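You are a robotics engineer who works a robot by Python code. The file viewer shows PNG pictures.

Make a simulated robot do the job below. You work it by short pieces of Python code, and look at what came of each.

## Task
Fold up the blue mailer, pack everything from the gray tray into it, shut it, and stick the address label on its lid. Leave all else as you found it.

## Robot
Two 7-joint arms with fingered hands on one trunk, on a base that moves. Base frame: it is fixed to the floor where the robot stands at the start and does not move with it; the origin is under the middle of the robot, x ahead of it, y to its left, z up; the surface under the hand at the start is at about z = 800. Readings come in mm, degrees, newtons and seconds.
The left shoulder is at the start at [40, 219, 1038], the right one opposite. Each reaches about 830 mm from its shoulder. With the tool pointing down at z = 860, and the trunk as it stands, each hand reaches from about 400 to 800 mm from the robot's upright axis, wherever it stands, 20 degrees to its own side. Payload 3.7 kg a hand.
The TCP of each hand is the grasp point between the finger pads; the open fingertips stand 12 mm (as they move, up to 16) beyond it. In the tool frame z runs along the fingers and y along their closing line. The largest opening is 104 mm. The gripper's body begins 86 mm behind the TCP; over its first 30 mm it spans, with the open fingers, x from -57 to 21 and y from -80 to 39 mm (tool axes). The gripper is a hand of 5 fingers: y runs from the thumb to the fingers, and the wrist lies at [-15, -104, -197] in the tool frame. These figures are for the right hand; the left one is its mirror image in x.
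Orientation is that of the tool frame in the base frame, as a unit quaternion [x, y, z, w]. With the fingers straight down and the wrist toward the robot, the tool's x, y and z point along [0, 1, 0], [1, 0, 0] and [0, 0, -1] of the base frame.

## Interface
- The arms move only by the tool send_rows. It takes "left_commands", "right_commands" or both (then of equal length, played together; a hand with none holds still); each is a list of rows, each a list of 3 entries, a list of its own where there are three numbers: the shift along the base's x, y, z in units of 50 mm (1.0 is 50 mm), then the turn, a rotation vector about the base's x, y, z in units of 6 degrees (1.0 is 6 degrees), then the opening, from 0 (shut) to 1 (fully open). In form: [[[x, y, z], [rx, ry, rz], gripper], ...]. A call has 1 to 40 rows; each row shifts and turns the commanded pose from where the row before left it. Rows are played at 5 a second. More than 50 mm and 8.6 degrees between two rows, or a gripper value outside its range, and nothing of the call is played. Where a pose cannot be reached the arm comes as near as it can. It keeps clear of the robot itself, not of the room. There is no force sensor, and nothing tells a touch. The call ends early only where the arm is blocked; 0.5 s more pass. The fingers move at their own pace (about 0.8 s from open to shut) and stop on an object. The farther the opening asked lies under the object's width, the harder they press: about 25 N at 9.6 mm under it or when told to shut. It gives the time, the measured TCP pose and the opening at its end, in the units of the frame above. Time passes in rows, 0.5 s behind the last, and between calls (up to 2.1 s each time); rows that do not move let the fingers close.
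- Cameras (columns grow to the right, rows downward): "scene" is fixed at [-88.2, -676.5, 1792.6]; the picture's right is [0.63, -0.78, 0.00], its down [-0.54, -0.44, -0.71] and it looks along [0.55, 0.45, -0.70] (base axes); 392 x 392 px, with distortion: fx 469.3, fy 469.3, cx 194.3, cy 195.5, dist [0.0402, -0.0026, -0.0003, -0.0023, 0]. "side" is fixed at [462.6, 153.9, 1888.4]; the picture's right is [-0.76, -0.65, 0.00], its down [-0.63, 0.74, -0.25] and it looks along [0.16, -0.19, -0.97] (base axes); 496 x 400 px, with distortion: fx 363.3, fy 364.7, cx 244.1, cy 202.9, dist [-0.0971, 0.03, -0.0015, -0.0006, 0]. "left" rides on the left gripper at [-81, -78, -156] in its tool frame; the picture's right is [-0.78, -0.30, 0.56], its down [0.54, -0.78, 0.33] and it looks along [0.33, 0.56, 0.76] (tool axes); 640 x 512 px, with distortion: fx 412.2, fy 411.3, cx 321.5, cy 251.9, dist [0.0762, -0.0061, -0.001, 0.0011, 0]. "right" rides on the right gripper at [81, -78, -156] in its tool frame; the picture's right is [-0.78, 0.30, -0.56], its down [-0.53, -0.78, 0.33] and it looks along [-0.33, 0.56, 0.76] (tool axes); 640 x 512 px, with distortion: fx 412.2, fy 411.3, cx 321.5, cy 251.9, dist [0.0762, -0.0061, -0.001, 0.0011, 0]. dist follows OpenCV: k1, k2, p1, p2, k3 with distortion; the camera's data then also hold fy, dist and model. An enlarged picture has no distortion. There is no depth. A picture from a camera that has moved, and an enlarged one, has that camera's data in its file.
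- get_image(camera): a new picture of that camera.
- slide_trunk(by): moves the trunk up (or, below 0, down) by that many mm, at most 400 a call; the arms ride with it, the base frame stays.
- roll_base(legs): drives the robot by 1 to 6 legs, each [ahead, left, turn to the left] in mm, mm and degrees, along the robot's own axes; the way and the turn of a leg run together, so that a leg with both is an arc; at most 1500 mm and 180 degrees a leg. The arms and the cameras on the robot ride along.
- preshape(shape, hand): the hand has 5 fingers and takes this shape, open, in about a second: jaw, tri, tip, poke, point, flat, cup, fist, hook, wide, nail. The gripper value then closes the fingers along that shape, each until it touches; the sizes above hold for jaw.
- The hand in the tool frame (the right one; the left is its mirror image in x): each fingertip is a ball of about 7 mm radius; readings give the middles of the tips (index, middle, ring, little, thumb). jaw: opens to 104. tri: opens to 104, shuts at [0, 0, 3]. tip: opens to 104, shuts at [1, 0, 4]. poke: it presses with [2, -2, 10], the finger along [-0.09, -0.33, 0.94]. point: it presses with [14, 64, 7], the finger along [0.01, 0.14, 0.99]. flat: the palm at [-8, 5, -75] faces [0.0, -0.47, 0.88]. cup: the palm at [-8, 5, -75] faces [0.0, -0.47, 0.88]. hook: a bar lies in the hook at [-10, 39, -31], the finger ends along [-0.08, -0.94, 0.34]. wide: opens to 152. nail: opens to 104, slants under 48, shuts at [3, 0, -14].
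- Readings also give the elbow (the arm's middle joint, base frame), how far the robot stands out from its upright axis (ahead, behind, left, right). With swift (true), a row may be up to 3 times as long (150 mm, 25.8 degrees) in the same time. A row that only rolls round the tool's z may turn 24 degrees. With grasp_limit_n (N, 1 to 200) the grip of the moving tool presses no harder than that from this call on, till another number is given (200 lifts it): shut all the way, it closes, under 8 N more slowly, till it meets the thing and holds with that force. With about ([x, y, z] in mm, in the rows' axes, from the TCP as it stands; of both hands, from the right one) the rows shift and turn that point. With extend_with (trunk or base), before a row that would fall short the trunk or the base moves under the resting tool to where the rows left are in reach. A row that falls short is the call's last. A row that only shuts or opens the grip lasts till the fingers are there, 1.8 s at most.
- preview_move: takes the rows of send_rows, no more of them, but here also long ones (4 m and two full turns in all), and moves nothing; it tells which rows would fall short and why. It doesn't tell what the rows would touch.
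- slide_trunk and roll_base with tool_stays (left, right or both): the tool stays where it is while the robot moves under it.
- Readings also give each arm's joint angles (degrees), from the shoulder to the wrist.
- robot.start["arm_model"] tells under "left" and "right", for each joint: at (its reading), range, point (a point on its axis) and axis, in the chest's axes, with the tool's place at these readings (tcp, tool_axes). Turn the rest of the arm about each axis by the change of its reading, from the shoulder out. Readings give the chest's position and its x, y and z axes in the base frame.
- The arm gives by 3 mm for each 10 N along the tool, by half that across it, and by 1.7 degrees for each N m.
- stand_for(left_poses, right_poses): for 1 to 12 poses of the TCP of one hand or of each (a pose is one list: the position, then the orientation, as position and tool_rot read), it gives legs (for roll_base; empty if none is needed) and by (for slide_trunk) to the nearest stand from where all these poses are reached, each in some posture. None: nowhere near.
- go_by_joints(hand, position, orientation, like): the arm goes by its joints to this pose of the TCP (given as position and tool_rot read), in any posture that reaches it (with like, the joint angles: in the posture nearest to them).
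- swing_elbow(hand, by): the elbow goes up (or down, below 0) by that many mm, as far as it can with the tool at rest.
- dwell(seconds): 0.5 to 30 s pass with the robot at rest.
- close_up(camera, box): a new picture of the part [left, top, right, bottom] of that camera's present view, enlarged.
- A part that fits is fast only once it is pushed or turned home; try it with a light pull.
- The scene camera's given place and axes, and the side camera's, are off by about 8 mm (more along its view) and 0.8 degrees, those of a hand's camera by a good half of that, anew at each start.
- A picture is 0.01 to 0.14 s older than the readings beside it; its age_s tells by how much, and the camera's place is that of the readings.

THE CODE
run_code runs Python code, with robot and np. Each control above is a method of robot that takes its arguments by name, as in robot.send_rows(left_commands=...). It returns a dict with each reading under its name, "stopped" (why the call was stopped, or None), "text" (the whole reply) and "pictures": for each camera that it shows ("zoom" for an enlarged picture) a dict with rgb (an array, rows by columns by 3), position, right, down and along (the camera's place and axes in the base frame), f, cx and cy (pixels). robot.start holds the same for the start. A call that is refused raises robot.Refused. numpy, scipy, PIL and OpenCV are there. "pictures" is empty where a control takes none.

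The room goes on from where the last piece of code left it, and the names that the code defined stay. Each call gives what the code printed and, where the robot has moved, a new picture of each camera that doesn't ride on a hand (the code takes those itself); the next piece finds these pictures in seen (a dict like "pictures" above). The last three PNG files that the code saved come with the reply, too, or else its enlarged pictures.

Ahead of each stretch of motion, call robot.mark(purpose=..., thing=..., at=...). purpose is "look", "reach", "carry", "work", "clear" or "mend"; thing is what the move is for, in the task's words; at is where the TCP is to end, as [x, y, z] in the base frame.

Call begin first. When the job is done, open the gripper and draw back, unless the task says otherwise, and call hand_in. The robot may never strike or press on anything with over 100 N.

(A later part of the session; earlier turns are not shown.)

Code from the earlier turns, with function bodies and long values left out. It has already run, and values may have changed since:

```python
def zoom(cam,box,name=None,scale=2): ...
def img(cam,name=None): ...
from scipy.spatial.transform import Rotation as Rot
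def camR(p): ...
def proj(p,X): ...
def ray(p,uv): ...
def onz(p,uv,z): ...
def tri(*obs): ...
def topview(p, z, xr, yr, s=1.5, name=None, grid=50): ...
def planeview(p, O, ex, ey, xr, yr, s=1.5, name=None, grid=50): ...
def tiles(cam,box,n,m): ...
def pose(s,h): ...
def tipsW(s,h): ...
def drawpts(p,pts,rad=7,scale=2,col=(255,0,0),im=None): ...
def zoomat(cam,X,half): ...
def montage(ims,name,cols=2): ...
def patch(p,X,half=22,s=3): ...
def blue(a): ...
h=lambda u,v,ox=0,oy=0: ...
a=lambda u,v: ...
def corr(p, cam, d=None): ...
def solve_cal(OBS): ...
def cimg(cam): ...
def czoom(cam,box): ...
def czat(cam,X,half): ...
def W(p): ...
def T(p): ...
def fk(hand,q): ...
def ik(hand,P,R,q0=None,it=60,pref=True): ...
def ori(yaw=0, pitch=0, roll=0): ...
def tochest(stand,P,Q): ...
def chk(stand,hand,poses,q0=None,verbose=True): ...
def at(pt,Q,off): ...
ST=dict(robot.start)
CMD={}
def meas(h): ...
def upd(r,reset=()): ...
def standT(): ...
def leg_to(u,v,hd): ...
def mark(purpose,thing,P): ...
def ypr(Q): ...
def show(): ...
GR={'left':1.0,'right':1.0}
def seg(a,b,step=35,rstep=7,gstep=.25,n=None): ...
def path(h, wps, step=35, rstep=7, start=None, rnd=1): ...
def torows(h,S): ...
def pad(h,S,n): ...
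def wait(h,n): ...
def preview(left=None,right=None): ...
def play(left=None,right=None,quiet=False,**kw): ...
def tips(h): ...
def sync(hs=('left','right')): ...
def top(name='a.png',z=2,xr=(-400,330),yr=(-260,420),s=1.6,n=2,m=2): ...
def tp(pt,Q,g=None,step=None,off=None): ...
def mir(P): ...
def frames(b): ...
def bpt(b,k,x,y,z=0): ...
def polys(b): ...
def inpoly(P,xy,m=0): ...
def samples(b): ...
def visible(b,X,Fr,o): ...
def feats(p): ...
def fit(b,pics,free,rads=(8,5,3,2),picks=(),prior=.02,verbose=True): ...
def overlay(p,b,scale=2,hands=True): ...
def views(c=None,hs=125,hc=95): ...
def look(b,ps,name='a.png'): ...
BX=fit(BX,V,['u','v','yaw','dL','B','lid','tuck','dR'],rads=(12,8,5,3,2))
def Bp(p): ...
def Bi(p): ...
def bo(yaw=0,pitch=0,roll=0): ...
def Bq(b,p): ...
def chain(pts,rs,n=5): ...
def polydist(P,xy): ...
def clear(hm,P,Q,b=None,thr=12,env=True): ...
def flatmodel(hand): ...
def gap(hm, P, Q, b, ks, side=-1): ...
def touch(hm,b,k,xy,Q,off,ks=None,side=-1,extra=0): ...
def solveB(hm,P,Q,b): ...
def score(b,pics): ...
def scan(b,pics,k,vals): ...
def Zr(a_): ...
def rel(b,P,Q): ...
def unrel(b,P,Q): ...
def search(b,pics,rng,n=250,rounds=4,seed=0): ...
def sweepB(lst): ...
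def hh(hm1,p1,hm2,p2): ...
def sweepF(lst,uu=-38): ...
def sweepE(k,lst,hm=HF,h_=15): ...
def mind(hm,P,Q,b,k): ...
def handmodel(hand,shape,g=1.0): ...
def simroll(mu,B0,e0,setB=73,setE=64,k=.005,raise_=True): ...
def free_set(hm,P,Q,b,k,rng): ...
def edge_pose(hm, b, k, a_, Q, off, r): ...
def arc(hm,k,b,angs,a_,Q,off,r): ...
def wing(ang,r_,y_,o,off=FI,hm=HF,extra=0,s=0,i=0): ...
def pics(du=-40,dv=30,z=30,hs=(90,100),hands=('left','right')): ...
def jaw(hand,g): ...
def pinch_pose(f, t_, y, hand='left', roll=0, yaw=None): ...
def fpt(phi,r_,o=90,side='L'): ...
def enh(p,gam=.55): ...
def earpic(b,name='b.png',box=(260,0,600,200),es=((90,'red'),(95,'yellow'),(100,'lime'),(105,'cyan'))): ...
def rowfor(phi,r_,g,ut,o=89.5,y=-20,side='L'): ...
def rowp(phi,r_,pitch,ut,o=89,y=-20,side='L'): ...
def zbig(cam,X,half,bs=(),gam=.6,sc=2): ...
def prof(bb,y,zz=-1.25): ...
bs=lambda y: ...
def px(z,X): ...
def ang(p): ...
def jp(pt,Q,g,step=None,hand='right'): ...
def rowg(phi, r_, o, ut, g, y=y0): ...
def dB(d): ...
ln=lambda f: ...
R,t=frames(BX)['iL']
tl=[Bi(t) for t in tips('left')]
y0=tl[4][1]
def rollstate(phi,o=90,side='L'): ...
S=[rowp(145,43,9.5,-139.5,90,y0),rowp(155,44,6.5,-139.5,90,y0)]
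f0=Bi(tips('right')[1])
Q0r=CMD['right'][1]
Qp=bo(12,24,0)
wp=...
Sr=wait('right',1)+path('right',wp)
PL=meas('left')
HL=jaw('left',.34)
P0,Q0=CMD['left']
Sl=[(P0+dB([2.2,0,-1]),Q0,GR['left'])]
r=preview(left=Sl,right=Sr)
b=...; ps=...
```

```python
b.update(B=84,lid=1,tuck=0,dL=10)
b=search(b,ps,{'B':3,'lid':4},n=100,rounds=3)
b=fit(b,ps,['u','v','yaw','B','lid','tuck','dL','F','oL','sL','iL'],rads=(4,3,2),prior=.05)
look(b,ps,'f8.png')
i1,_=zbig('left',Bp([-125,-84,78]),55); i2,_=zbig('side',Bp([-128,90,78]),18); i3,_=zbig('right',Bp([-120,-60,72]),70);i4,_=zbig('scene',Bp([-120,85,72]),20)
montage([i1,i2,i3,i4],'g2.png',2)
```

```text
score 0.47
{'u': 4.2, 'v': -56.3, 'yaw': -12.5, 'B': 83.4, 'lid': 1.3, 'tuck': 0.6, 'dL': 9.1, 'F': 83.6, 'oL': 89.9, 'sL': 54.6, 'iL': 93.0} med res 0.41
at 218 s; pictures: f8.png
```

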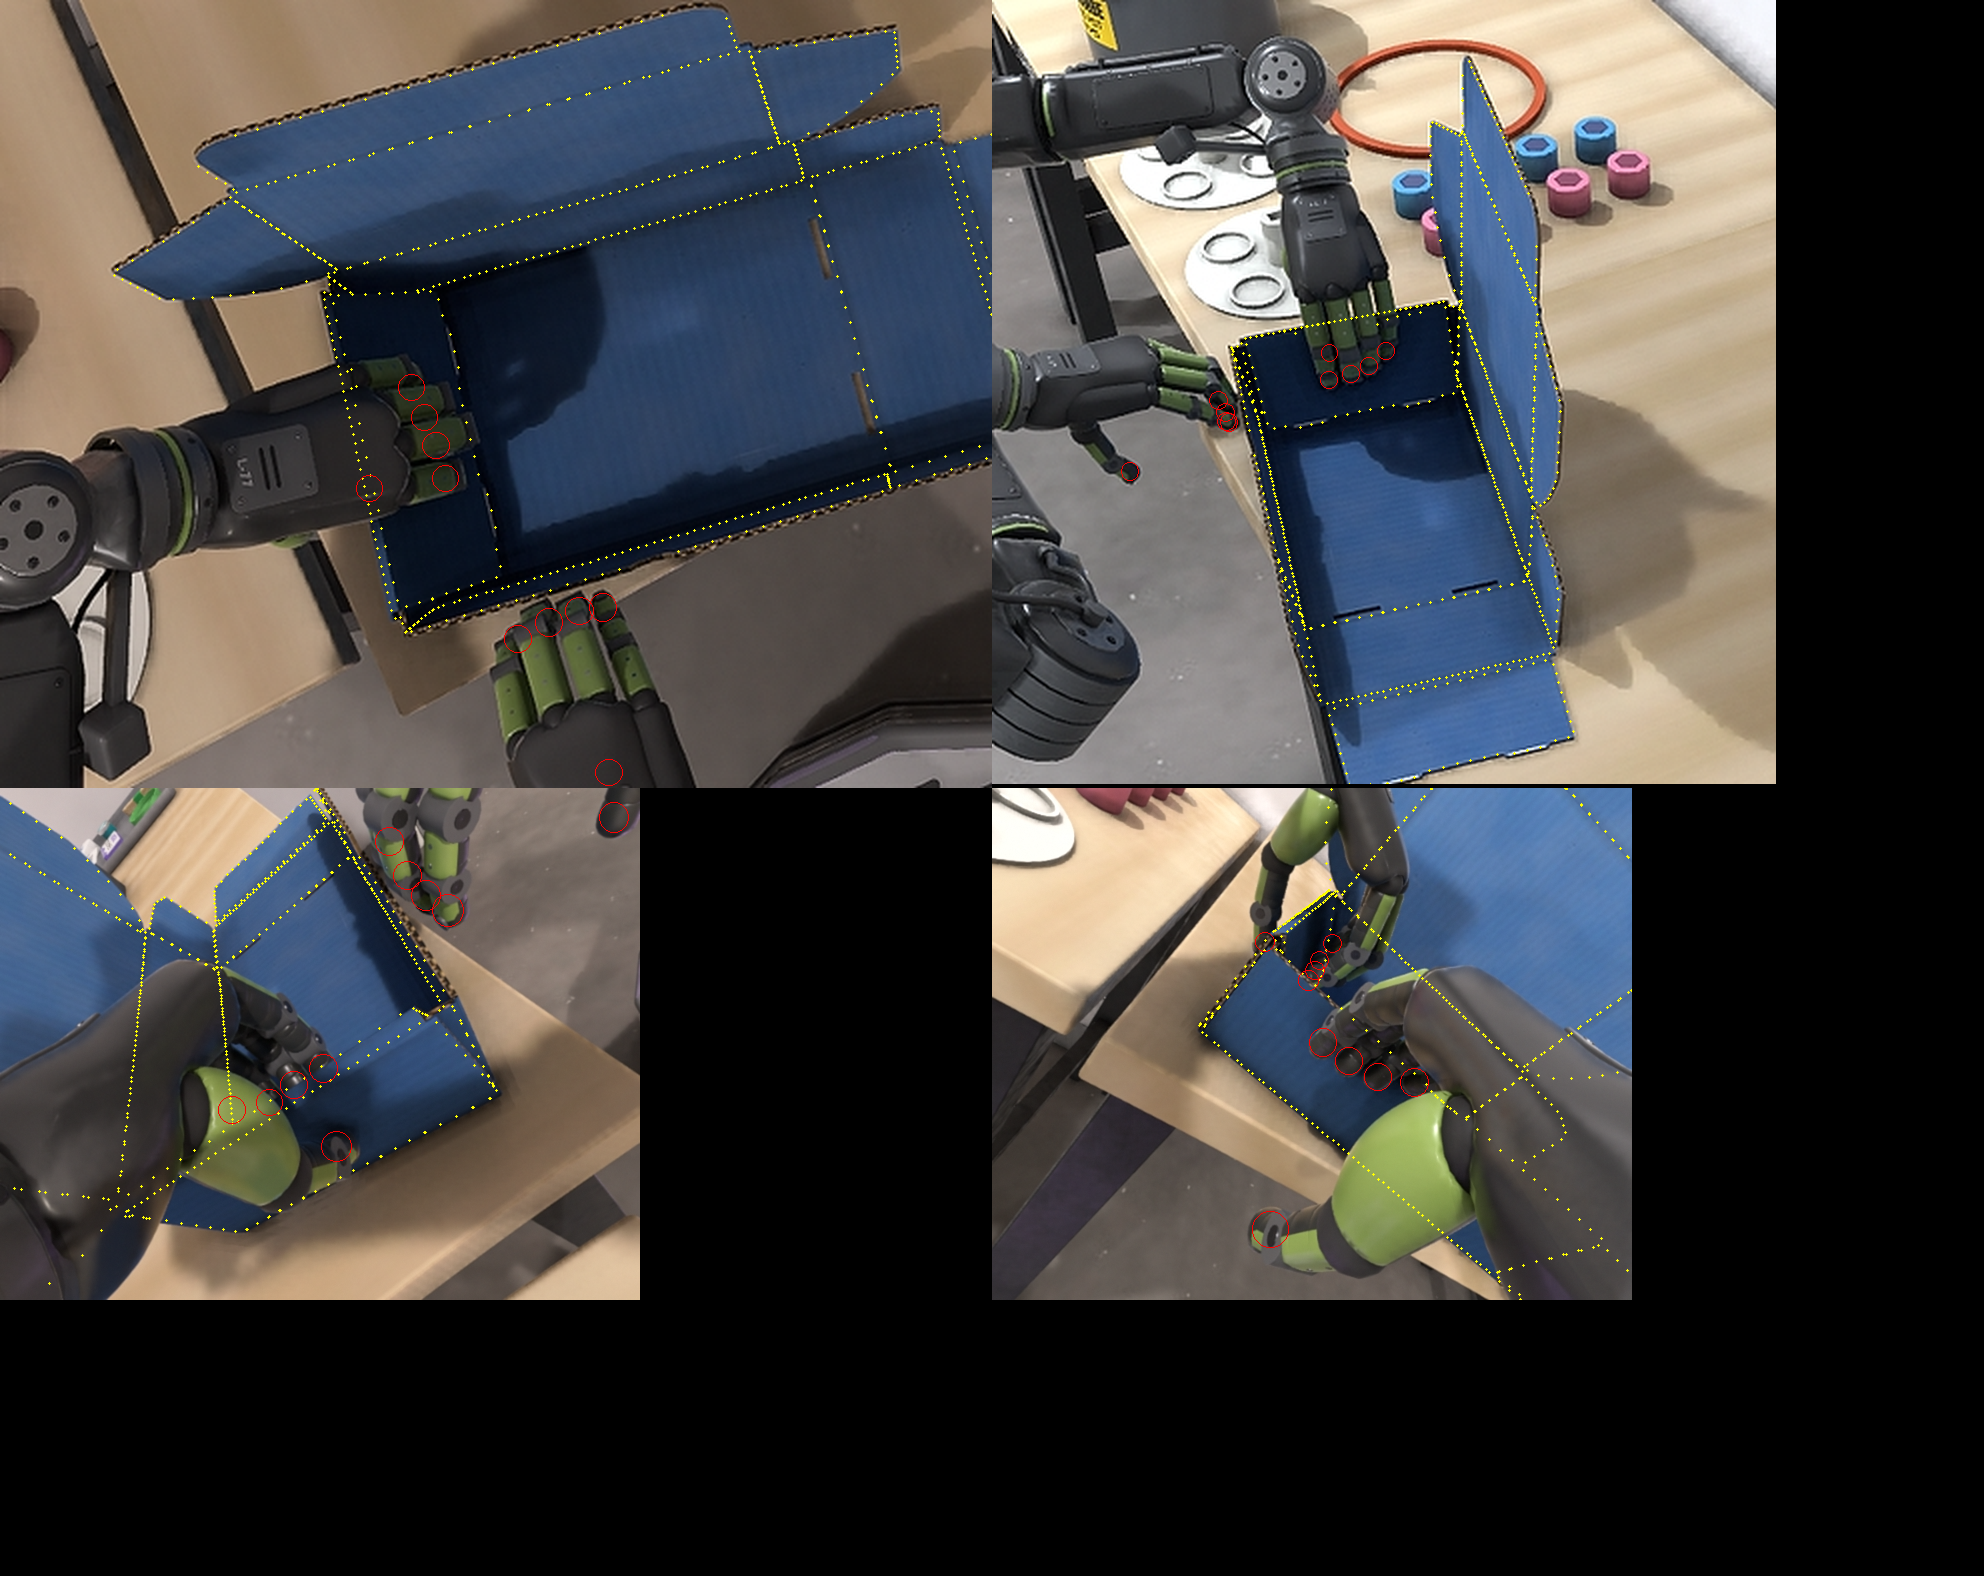

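View /workdir/runs/start0/g2.png

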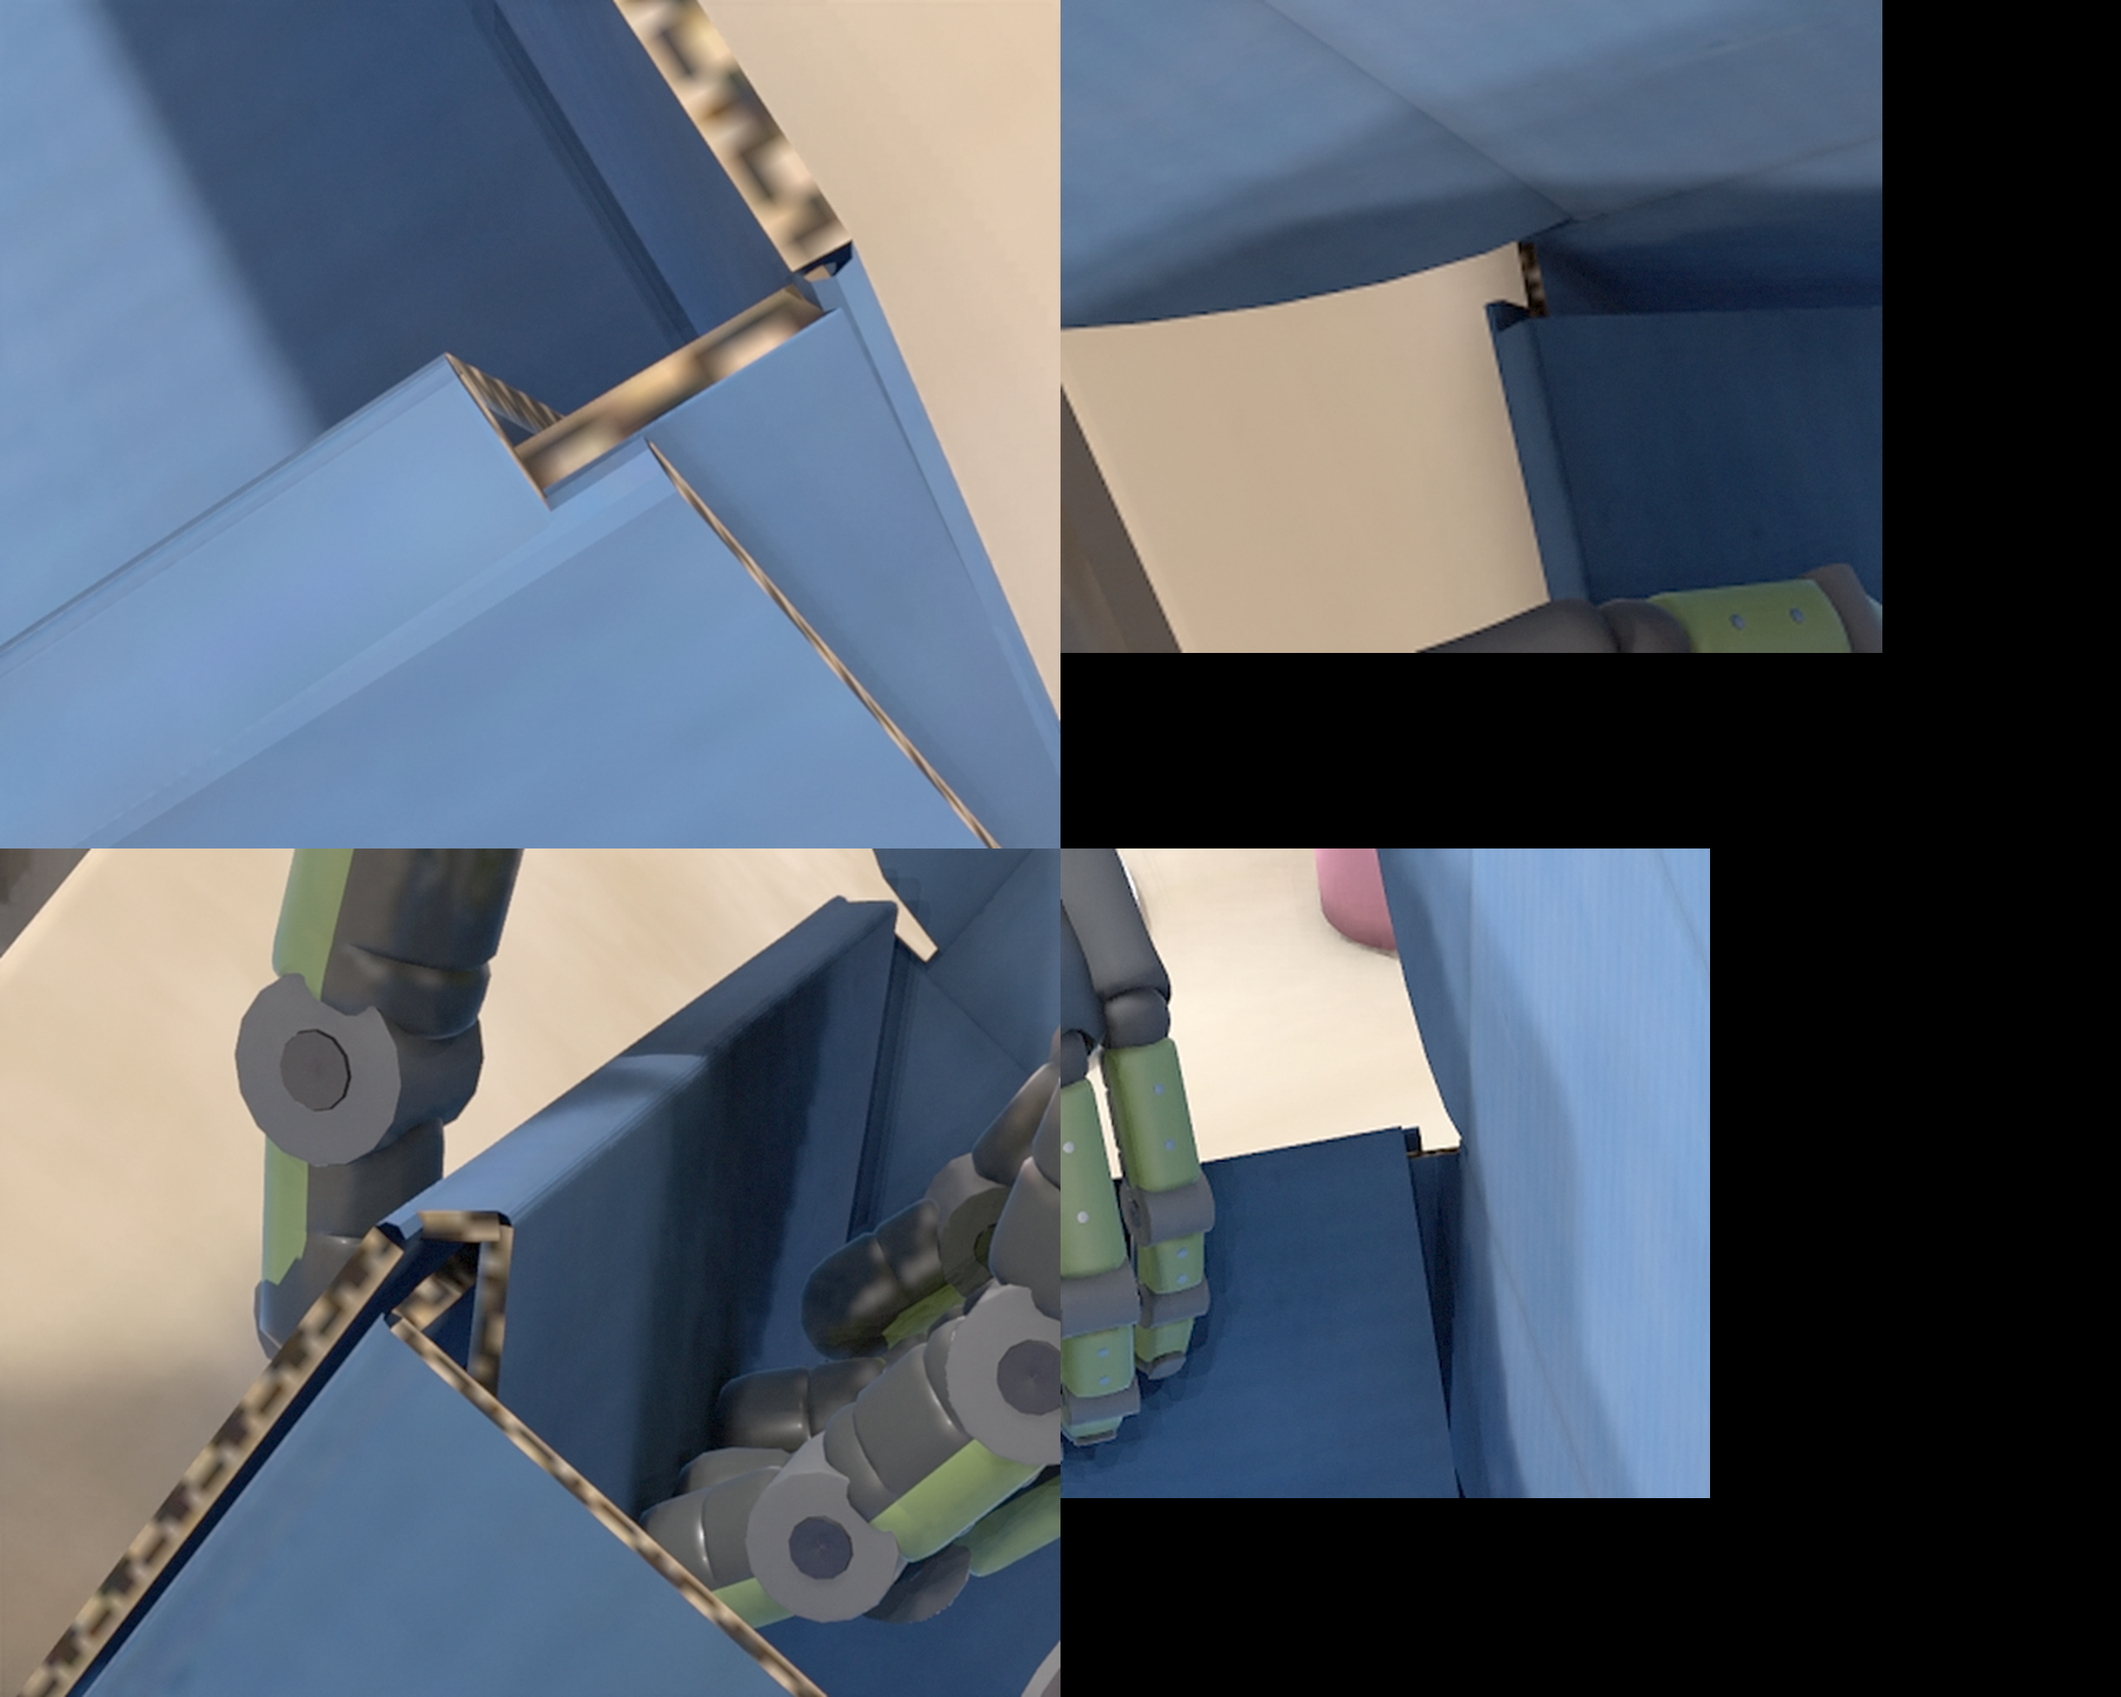

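```python
BX.update({k:b[k] for k in ('u','v','yaw','B','lid','dL','F','oL','sL','iL')})
tl=[Bi(t) for t in tips('left')]; print([t.round(1) for t in tl]); y0=tl[4][1]
def rollstate(phi,o=90,side='L'):
    s=float(np.interp(phi,[0,148,180],[0,55,75])); return {**BX,'o'+side:o,'s'+side:s,'i'+side:phi-s}
P,Q,g=rowp(162,44,5,-139.5,90,y0); print((P-CMD['left'][0]).round(1))
mark('work','left inner wall of the mailer',P)
play(left=[((P+CMD['left'][0])/2,Q,.19)]+[(P,Q,.12)]*4); print(ST['left_fingertips'])
ps=pics(z=60); b=rollstate(155); b.update(tuck=0)
b=search(b,ps,{'sL':10,'iL':15},n=80,rounds=3)
b=fit(b,ps,['u','v','yaw','B','lid','F','oL','sL','iL'],rads=(4,3,2),prior=.05)
i3,zr=zbig('right',Bp([-120,-60,62]),90);i4,_=zbig('scene',Bp([-100,0,45]),42)
montage([i3,i4],'g3.png',2); print([Bi(t).round(1) for t in tips('left')])
```

```text
[array([-98.1, -23.5,  48. ]), array([-98.4,  -5.4,  50.3]), array([-100.8,   10.7,   52.4]), array([-101.1,   26.2,   64.3]), array([-138.6,  -17.1,   45. ])]
162 [-104.9   43.4] thumb z 41 0.189
[-1.9  1.4 -0.3]
left P [-119.7  -45.5   47.9] ypr [-1.03e+02  6.30e+00 -1.00e-01] w 27.2 jaw dev [-1.   1.   2.2] 0.6deg q [53, 21, -42, 60, 86, -86, -76]
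right P [ -88.5 -192.1   52. ] ypr [-0.8 23.9 -0. ] w 71.5 jaw dev [ 2.   1.5 -0. ] 0.2deg q [42, 10, -91, 114, -19, -100, 84]
stand [ -54.8 -586.5   -4.8  149.8] t 218.9
[[-5.7, 22.0, 3.1], [10.5, 21.9, 3.3], [26.6, 20.6, -0.1], [43.4, 19.8, -12.6], [-1.3, -16.2, 1.2]]
score 0.47
{'u': 5.3, 'v': -56.5, 'yaw': -12.5, 'B': 83.2, 'lid': 1.7, 'F': 83.9, 'oL': 89.0, 'sL': 54.1, 'iL': 92.4} med res 0.47
[array([-101.1,  -22.2,   47.2]), array([-101.,   -6.,   47.]), array([-102.5,   10.1,   50.2]), array([-104.5,   26.9,   62.5]), array([-139.2,  -17.5,   44.9])]
at 219 s; pictures: scene, side
```

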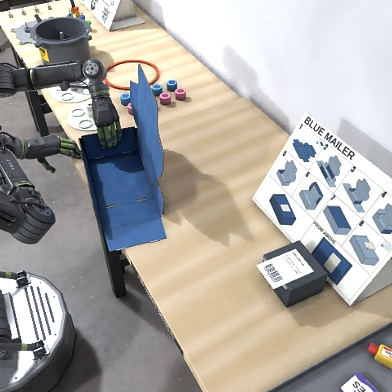

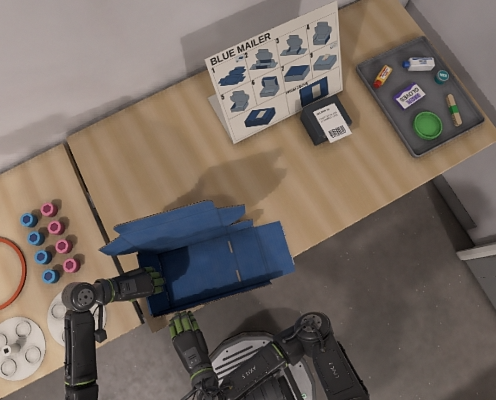

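```python
BX.update({k:b[k] for k in ('u','v','yaw','B','lid','F','oL','sL','iL')})
def rollstate(phi,o=90,side='L'):
    s=float(np.interp(phi,[0,105,148,180],[0,40,55,87])); return {**BX,'o'+side:o,'s'+side:s,'i'+side:phi-s}
def rowa(pa,r_,pitch,o,y=None,dt=0,side='L'):
    # pa: absolute angle of the inner wall from straight up; thumb set on the outer wall leaning at o
    y=y0 if y is None else y; sg=-1 if side=='L' else 1
    f=fpt(pa+90-o,r_,o,side); ut=sg*140
    for _ in range(3):
        zt=f[1]-abs(f[0]-ut)*np.tan(np.radians(pitch-1.5)); ut=sg*(133.25+6.3+(zt-1.25)/np.tan(np.radians(o))-dt)
    P,Q,g=pinch_pose(f,(ut,zt),y,'left' if side=='L' else 'right'); print(pa,o,f.round(1),'thumb %.1f %.0f'%(ut,zt),round(g,3)); return (P,Q,g)
y0=-18
S=[rowa(142,43,7,88),rowa(127,42,11,86.5),rowa(112,42,15,85.5),rowa(100,42,19,85)]
mark('mend','left inner wall of the mailer',S[-1][0])
play(left=S)
def wallfit(b0,free=('u','v','yaw','B','lid','F','oL','sL','iL')):
    global ps
    ps=pics(z=60); b=search(b0,ps,{'u':3,'oL':3,'iL':8,'B':2.5,'F':2.5},n=80,rounds=3)
    b=fit(b,ps,list(free),rads=(4,3,2),prior=.05); print('abs',round(b['oL']+b['sL']+b['iL']-90,1)); return b
b=wallfit({**rollstate(105,85),'B':82,'F':82.5})
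i3,zr=zbig('right',Bp([-120,-60,70]),90,sc=1.0 and 1);i4,_=zbig('left',Bp([-130,-84,78]),70,sc=1)
montage([i3,i4],'g4.png',2); print([Bi(t).round(1) for t in tips('left')])
```

```text
142 88 [-96.8  55. ] thumb -141.3 51 0.285
127 86.5 [-93.8  65.5] thumb -143.0 57 0.335
112 85.5 [-92.1  76.5] thumb -144.5 64 0.373
100 85 [-92.5  85.6] thumb -145.5 69 0.39
left P [-115.4  -46.6   78.3] ypr [-102.6   19.3   -0. ] w 44.9 jaw dev [-0.1  1.5 -2.2] 0.3deg q [51, 22, -35, 58, 95, -88, -81]
right P [ -88.7 -191.8   51.9] ypr [-0.8 23.9 -0.1] w 71.4 jaw dev [ 1.8  1.8 -0.1] 0.2deg q [42, 9, -91, 114, -19, -100, 84]
stand [ -54.9 -586.4   -4.8  149.4] t 220.3
score 0.42
{'u': 12.4, 'v': -56.6, 'yaw': -11.3, 'B': 82.3, 'lid': 1.2, 'F': 83.3, 'oL': 84.9, 'sL': 19.5, 'iL': 91.2} med res 0.45
abs 105.5
[array([-91.8, -21.9,  84.8]), array([-89.3,  -6.2,  84.7]), array([-94.1,  10.9,  87.7]), array([-95.5,  26.3,  99.9]), array([-147.5,  -16.7,   66.2])]
at 221 s; pictures: scene, side, g4.png
```

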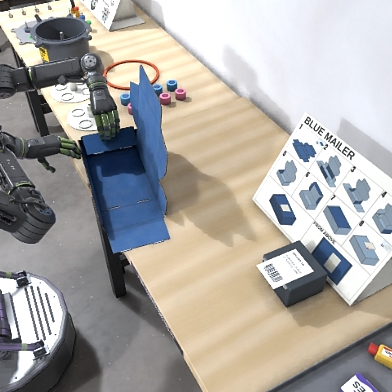

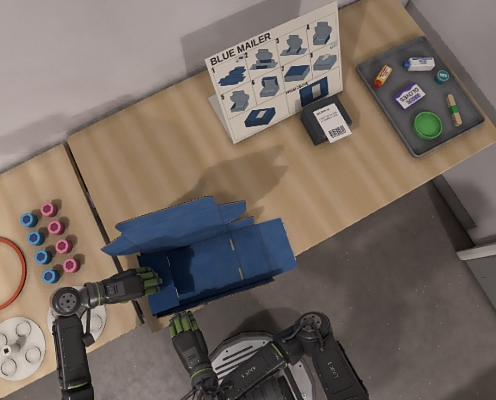

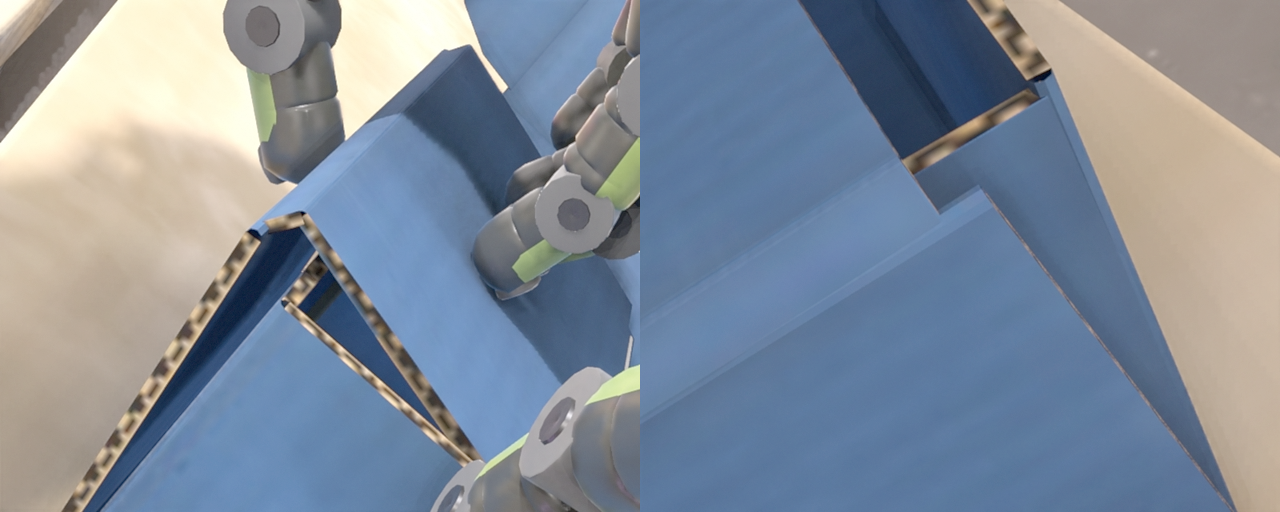

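```python
BX.update({k:b[k] for k in ('u','v','yaw','B','lid','F','oL','sL','iL')})
def rollstate(phi,o=90,side='L'):
    i=min(92,phi*.83); return {**BX,'o'+side:o,'s'+side:phi-i,'i'+side:i}
tl=[Bi(t) for t in tips('left')]; print([t.round(1) for t in tl]); y0=tl[4][1]
R,t=frames(BX)['iL']; print(((tips('left')[1]-t)@R).round(1))
S=[rowa(111,39,18,85),rowa(118,39,16.5,86),rowa(125,39,15,87)]
print([(s_[0]-CMD['left'][0]).round(1) for s_ in S],GR['left'])
S=[(P,Q,GR['left']) for P,Q,g in S[:2]]+[(S[2][0],S[2][1],min(S[2][2],GR['left']-.032))]
mark('work','left inner wall of the mailer',S[-1][0])
play(left=S)
b=wallfit({**rollstate(122,87),'B':84,'F':85})
i3,zr=zbig('right',Bp([-120,-60,70]),90,sc=1);i4,_=zbig('left',Bp([-130,-84,78]),70,sc=1)
montage([i3,i4],'g5.png',2); print([Bi(t).round(1) for t in tips('left')])
```

```text
[array([-99.2, -21.3,  84.8]), array([-96.4,  -5.6,  84.7]), array([-100.8,   11.6,   87.7]), array([-101.9,   27. ,   99.9]), array([-154.8,  -14.9,   66.2])]
[-256.8   -5.6  -10. ]
111 85 [-97.4  79.3] thumb -145.1 65 0.334
118 86 [-96.4  74.4] thumb -143.8 62 0.327
125 87 [-96.   69.5] thumb -142.5 58 0.316
[array([ 5.3,  0.9, -5. ]), array([ 6.6,  0.6, -9.2]), array([  7.5,   0.4, -13.3])] 0.39031210168891123
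left P [-108.7  -46.1   67.2] ypr [-1.015e+02  1.510e+01 -1.000e-01] w 33.1 jaw dev [-0.9  1.6  0. ] 0.3deg q [51, 21, -37, 60, 92, -86, -78]
right P [ -88.8 -191.8   51.9] ypr [-0.8 23.9 -0. ] w 71.4 jaw dev [ 1.6  1.8 -0.1] 0.2deg q [42, 9, -91, 114, -19, -100, 84]
stand [ -54.9 -586.4   -4.8  149.4] t 221.9
score 0.49
{'u': 13.0, 'v': -56.7, 'yaw': -11.1, 'B': 83.3, 'lid': 0.9, 'F': 82.8, 'oL': 89.1, 'sL': 56.1, 'iL': 73.2} med res 0.43
abs 128.5
[array([-99.5, -18.9,  69.9]), array([-96.6,  -2.1,  70.2]), array([-100.8,   13.1,   72.7]), array([-102.8,   28. ,   83.9]), array([-139.6,  -13.6,   59.9])]
at 222 s; pictures: scene, side, g5.png
```

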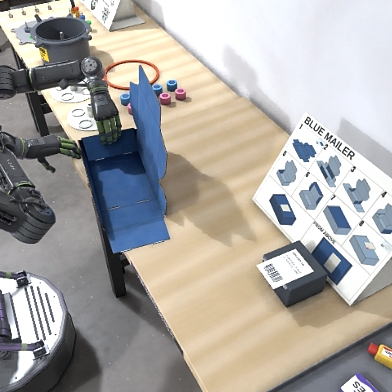

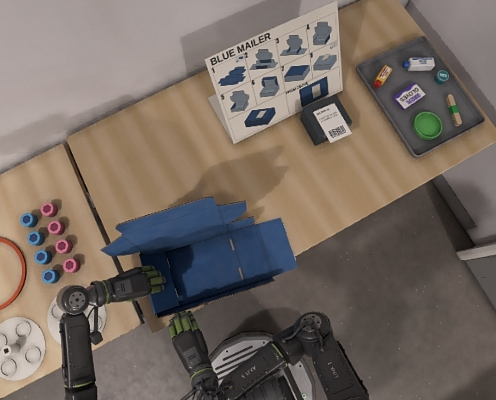

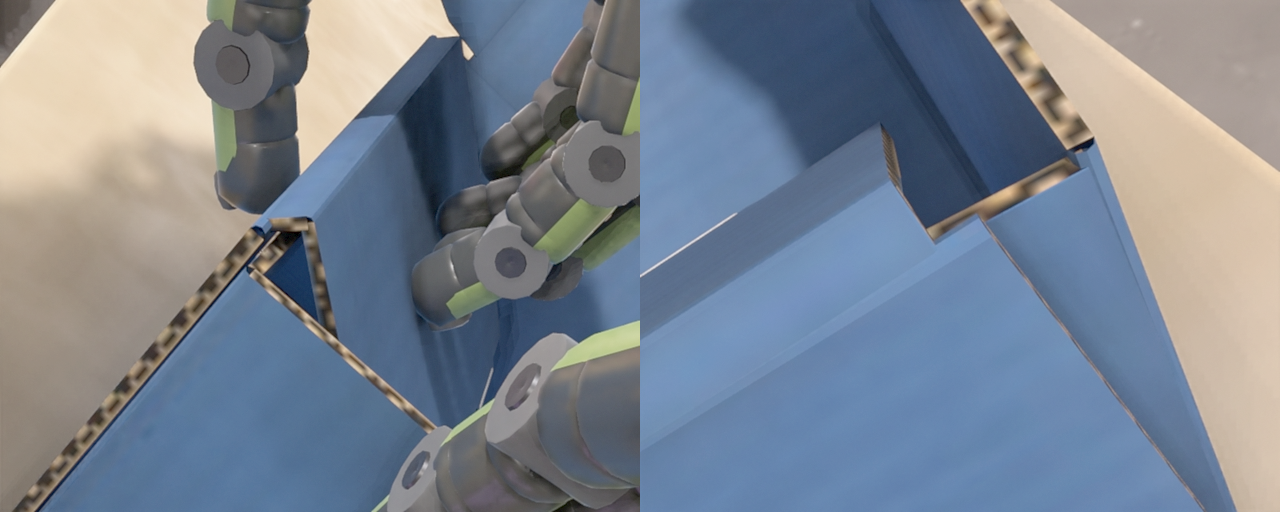

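```python
BX.update({k:b[k] for k in ('u','v','yaw','B','lid','F','oL','sL','iL')})
P0,Q0=CMD['left']; g0=GR['left']; print(g0)
def relrow(du,dz,dp,g,off=None):
    # shift the middle fingertip by (du,dz) in the box frame and pitch up by dp about it
    o0=np.array([11,7+52*g0,4]); o1=np.array([11,7+52*g,4]); Q=Q0*Rot.from_euler('x',dp*PS,degrees=True)
    return (P0+Q0.apply(o0)+dB([du,0,dz])-Q.apply(o1),Q,g)
PS=1 if ypr(Q0*Rot.from_euler('x',2,degrees=True))[1]>ypr(Q0)[1] else -1
S=[relrow(0,6,2,g0+.04),relrow(-2,12.5,4,g0+.075)]
for P,Q,g in S: print(Bi(P+Q.apply([11,7+52*g,4])).round(1),Bi(P+Q.apply([0,-8-52*g,3])).round(1))
mark('mend','left inner wall of the mailer',S[-1][0])
play(left=S)
b=wallfit({**rollstate(110,85),'B':82.5,'F':83})
i3,zr=zbig('right',Bp([-120,-60,70]),90,sc=1);i4,_=zbig('left',Bp([-130,-84,78]),70,sc=1)
montage([i3,i4],'g6.png',2); BX.update({k:b[k] for k in ('u','v','yaw','B','lid','F','oL','sL','iL')}); print([Bi(t).round(1) for t in tips('left')])
```

```text
0.31591977594621695
[-96.6  -3.5  75.5] [-146.6  -14.3   61. ]
[-98.6  -3.5  82. ] [-151.5  -14.3   64.6]
left P [-114.7  -46.8   76.7] ypr [-1.014e+02  1.950e+01 -1.000e-01] w 39.8 jaw dev [-1.5 -0.1 -0.1] 0.2deg q [50, 22, -34, 58, 95, -87, -80]
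right P [ -88.7 -191.8   51.9] ypr [-0.8 23.9 -0.1] w 71.4 jaw dev [ 1.8  1.8 -0.1] 0.2deg q [42, 9, -91, 114, -19, -100, 84]
stand [ -54.8 -586.3   -4.9  149.4] t 223.0
score 0.50
{'u': 13.0, 'v': -56.7, 'yaw': -11.1, 'B': 81.7, 'lid': 1.2, 'F': 82.6, 'oL': 84.6, 'sL': 37.8, 'iL': 75.5} med res 0.50
abs 107.8
[array([-101.7,  -21.1,   82.2]), array([-100.4,   -3.9,   82.7]), array([-103.3,   12.4,   84.5]), array([-107.1,   27.9,   96.8]), array([-148.9,  -14.5,   67.4])]
at 223 s; pictures: scene, side, g6.png
```

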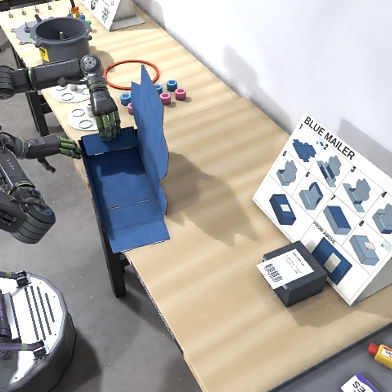

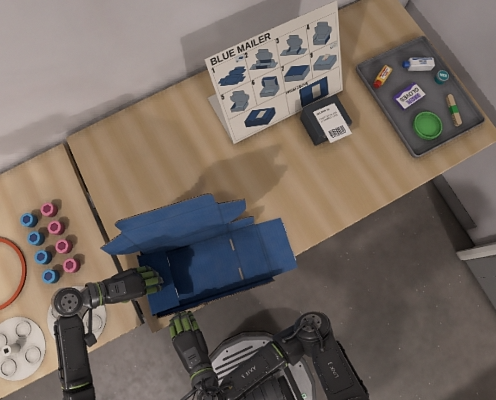

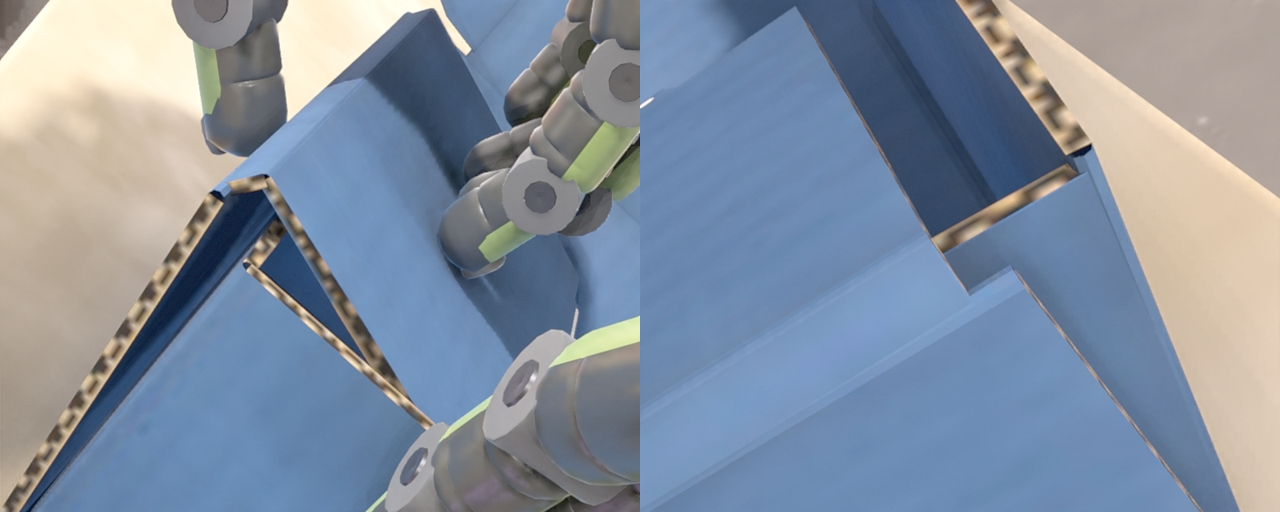

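```python
P0,Q0=CMD['left']; g0=GR['left']
S=[relrow(-1.2,-6,0,g0-.031),relrow(-3.3,-12.5,0,g0-.062)]
mark('work','left inner wall of the mailer',S[-1][0])
play(left=S+S[-1:])
b=wallfit({**rollstate(130,84.6),'B':83.5,'F':84})
i3,zr=zbig('right',Bp([-120,-60,70]),90,sc=1);i4,_=zbig('left',Bp([-130,-84,78]),70,sc=1)
montage([i3,i4],'g7.png',2); BX.update({k:b[k] for k in ('u','v','yaw','B','lid','F','oL','sL','iL')}); print([Bi(t).round(1) for t in tips('left')])
```

```text
left P [-112.6  -45.9   65.7] ypr [-1.015e+02  1.940e+01  1.000e-01] w 34.8 jaw dev [0.8 0.7 0.4] 0.2deg q [50, 21, -34, 57, 94, -87, -82]
right P [ -88.4 -191.8   51.9] ypr [-0.8 23.9 -0.1] w 71.4 jaw dev [ 2.1  1.8 -0.1] 0.2deg q [42, 9, -91, 114, -19, -100, 84]
stand [ -54.9 -586.4   -4.9  149.4] t 224.0
score 0.49
{'u': 12.7, 'v': -56.8, 'yaw': -11.1, 'B': 82.9, 'lid': 1.0, 'F': 83.8, 'oL': 86.3, 'sL': 48.8, 'iL': 80.7} med res 0.47
abs 125.8
[array([-100.3,  -19.9,   70.6]), array([-100. ,   -2.6,   69.6]), array([-101.1,   13.8,   73.6]), array([-104.8,   29.3,   85.9]), array([-149.1,  -12.7,   54.6])]
at 224 s; pictures: scene, side, g7.png
```

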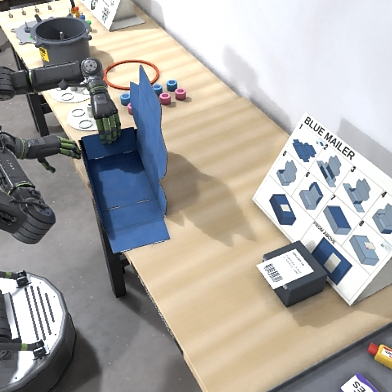

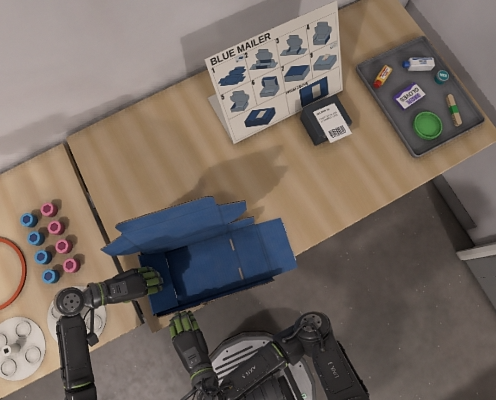

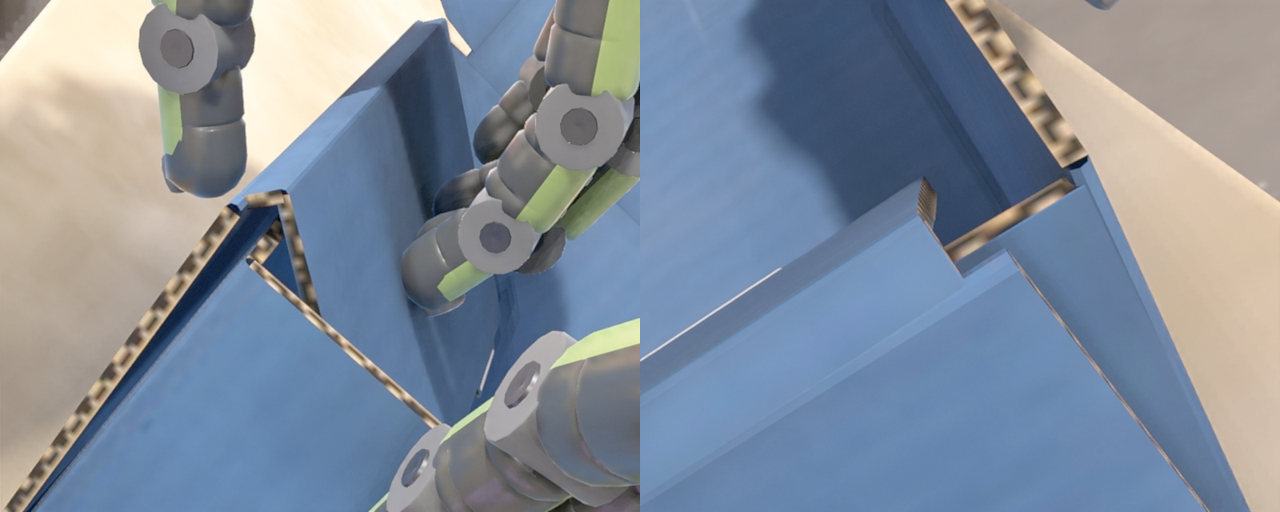

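```python
P0,Q0=CMD['left']; g0=GR['left']
S=[relrow(-3,4,0,g0),relrow(-6,9,0,g0)]
mark('work','left inner wall of the mailer',S[-1][0])
play(left=S)
b=wallfit({**rollstate(118,82.5),'B':83,'F':83.7})
i3,zr=zbig('right',Bp([-120,-60,70]),90,sc=1);i4,_=zbig('left',Bp([-130,-84,78]),70,sc=1)
montage([i3,i4],'g8.png',2); BX.update({k:b[k] for k in ('u','v','yaw','B','lid','F','oL','sL','iL')}); print([Bi(t).round(1) for t in tips('left')])
```

```text
left P [-120.   -45.7   74.2] ypr [-1.014e+02  1.930e+01 -1.000e-01] w 33.3 jaw dev [-0.7 -0.3 -0.1] 0.1deg q [50, 22, -34, 58, 95, -88, -81]
right P [ -88.9 -191.8   51.8] ypr [-0.8 23.9 -0.1] w 71.4 jaw dev [ 1.6  1.8 -0.2] 0.2deg q [42, 9, -91, 114, -19, -100, 84]
stand [ -54.9 -586.4   -4.8  149.4] t 225.6
score 0.49
{'u': 3.8, 'v': -55.8, 'yaw': -11.4, 'B': 82.8, 'lid': 0.8, 'F': 83.6, 'oL': 83.7, 'sL': 45.4, 'iL': 74.5} med res 0.46
abs 113.5
[array([-99.4, -20.9,  78.2]), array([-99. ,  -3.4,  78.7]), array([-99.6,  12.7,  82. ]), array([-103.4,   28.3,   94.3]), array([-147.4,  -14.2,   63.1])]
at 226 s; pictures: scene, side, g8.png
```

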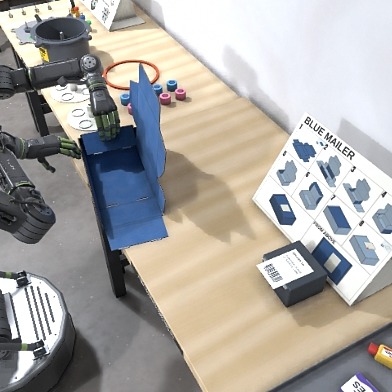

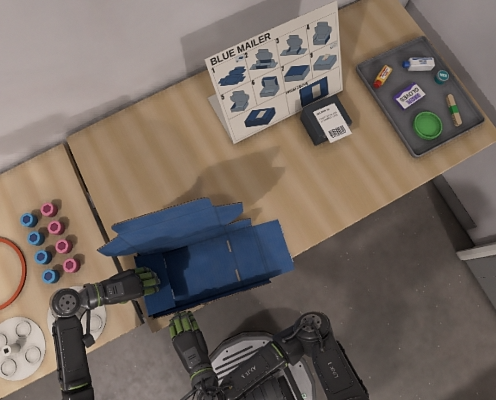

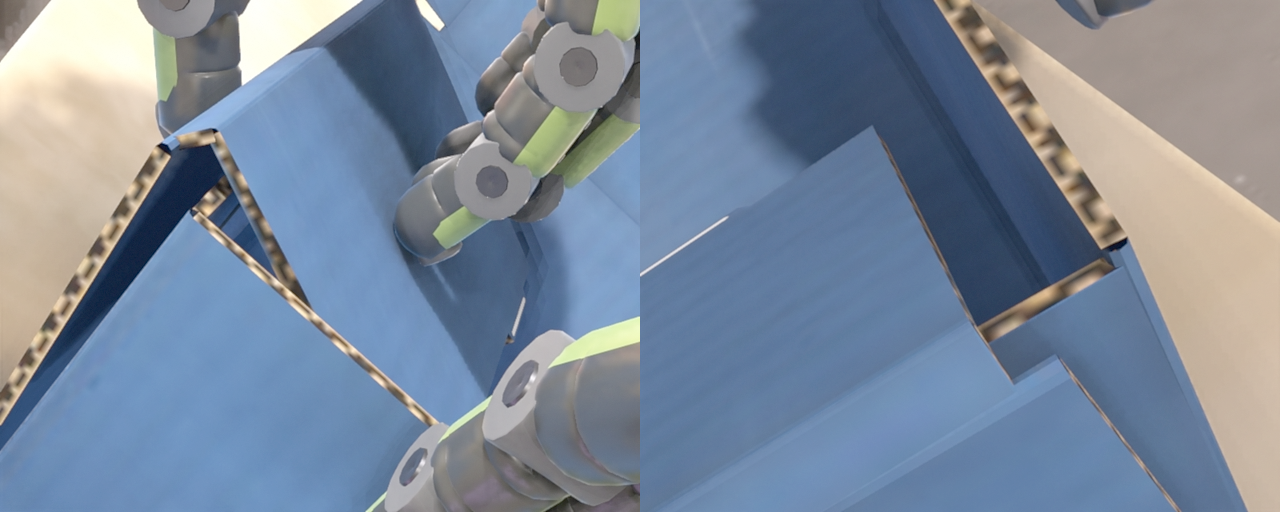

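```python
P0,Q0=CMD['left']; g0=GR['left']
S1=[relrow(-1.5,-6.5,-2,g0),relrow(-2.6,-12.5,-4,g0-.039)]
S2=[relrow(-3.4,-18,-6.5,g0-.073),relrow(-4.6,-23,-9,g0-.107)]
mark('work','left inner wall of the mailer',S2[-1][0])
play(left=S1)
dz=meas('left')[0][2]-CMD['left'][0][2]
if dz<7.5: play(left=S2+S2[-1:])
b=wallfit({**rollstate(148 if dz<7.5 else 130,87),'B':85,'F':85.5})
i3,zr=zbig('right',Bp([-120,-60,70]),90,sc=1);i4,_=zbig('left',Bp([-130,-84,78]),70,sc=1)
montage([i3,i4],'g9.png',2); BX.update({k:b[k] for k in ('u','v','yaw','B','lid','F','oL','sL','iL')}); print([Bi(t).round(1) for t in tips('left')],GR)
```

```text
left P [-121.2  -44.1   64.8] ypr [-101.7   15.2   -0.3] w 31.9 jaw dev [-1.   1.2  0.8] 0.5deg q [51, 22, -36, 58, 92, -87, -79]
right P [ -88.5 -191.9   51.9] ypr [-0.8 23.9 -0.1] w 71.4 jaw dev [ 1.9  1.7 -0.1] 0.2deg q [42, 9, -91, 114, -19, -100, 84]
stand [ -54.9 -586.4   -4.9  149.4] t 226.5
left P [-119.4  -42.8   56.2] ypr [-101.8   10.2   -0.3] w 24.5 jaw dev [-0.6  2.7  0.1] 0.6deg q [52, 21, -39, 60, 88, -86, -77]
right P [ -88.8 -191.3   52.3] ypr [-0.8 23.9 -0.1] w 71.4 jaw dev [1.7 2.3 0.3] 0.2deg q [42, 9, -91, 114, -19, -100, 84]
stand [ -54.9 -586.4   -4.8  149.4] t 227.6
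score 0.49
{'u': 6.0, 'v': -55.1, 'yaw': -11.2, 'B': 83.5, 'lid': 0.6, 'F': 84.3, 'oL': 88.3, 'sL': 62.9, 'iL': 92.0} med res 0.42
abs 153.3
[array([-107.7,  -17.9,   56.4]), array([-106.9,   -1.5,   56.1]), array([-108.4,   14.3,   58.8]), array([-110.5,   29.6,   70.7]), array([-140.7,  -12.4,   51. ])] {'left': 0.22191977594621698, 'right': 0.7}
at 228 s; pictures: scene, side, g9.png
```

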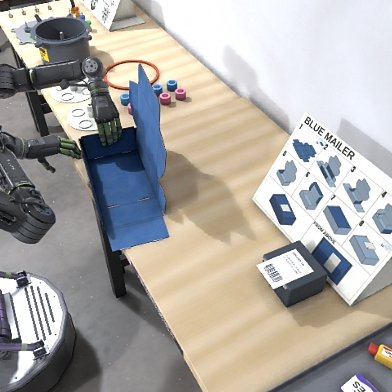

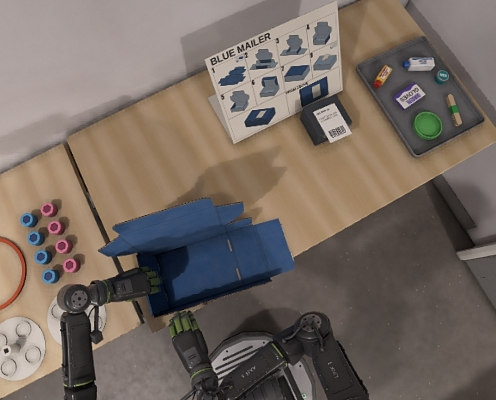

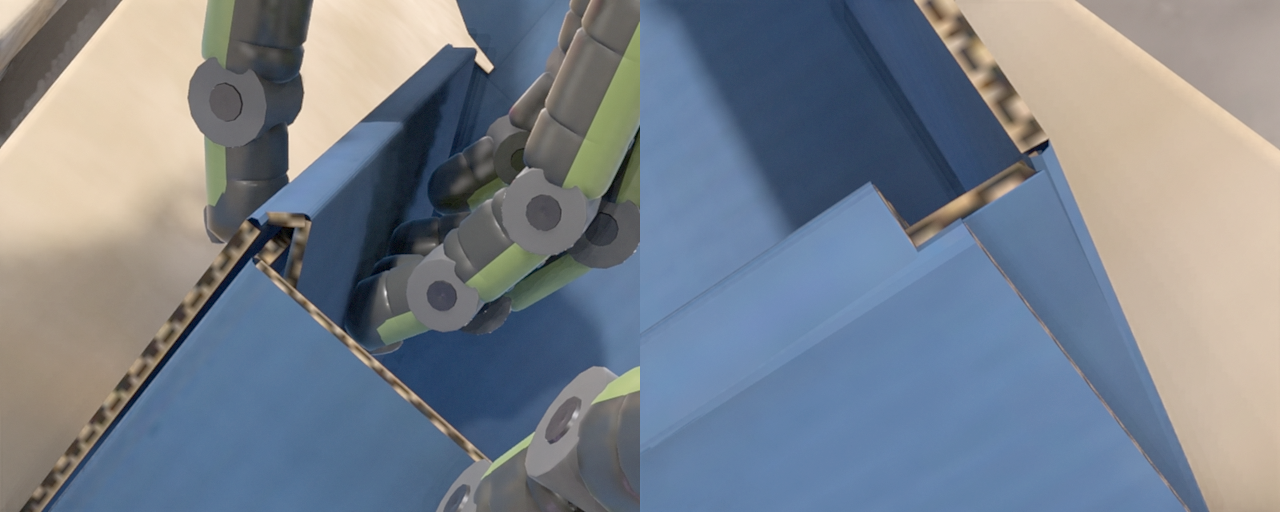

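```python
P0,Q0=CMD['left']; g0=GR['left']
S=[relrow(-3,-4,-2,g0-.045),relrow(-6.5,-7.5,-4,g0-.09),relrow(-7.5,-9,-5,g0-.13)]
play(left=S+S[-1:]*2)
b=wallfit({**rollstate(162,89),'B':84,'F':84.6})
i3,zr=zbig('right',Bp([-120,-60,70]),90,sc=1);i4,_=zbig('left',Bp([-130,-84,78]),70,sc=1)
montage([i3,i4],'g10.png',2); BX.update({k:b[k] for k in ('u','v','yaw','B','lid','F','oL','sL','iL')}); print([Bi(t).round(1) for t in tips('left')],GR)
```

```text
left P [-120.5  -44.    54.5] ypr [-1.019e+02  5.700e+00  1.000e-01] w 17.8 jaw dev [-1.   1.4  5.1] 0.7deg q [53, 21, -41, 61, 85, -86, -74]
right P [ -88.9 -191.8   52.5] ypr [-0.8 23.9 -0. ] w 71.4 jaw dev [1.6 1.8 0.5] 0.2deg q [42, 9, -91, 114, -19, -100, 84]
stand [ -54.9 -586.4   -4.8  150.6] t 229.4
score 0.48
{'u': 6.6, 'v': -55.1, 'yaw': -11.0, 'B': 84.0, 'lid': 0.5, 'F': 84.7, 'oL': 88.3, 'sL': 71.7, 'iL': 91.9} med res 0.44
abs 161.9
[array([-113. ,  -19. ,   53.3]), array([-112.2,   -3.4,   52.9]), array([-113.1,   13.3,   56.8]), array([-114.3,   28.1,   67.8]), array([-139.3,  -13.2,   51.8])] {'left': 0.09191977594621698, 'right': 0.7}
at 229 s; pictures: scene, side, g10.png
```

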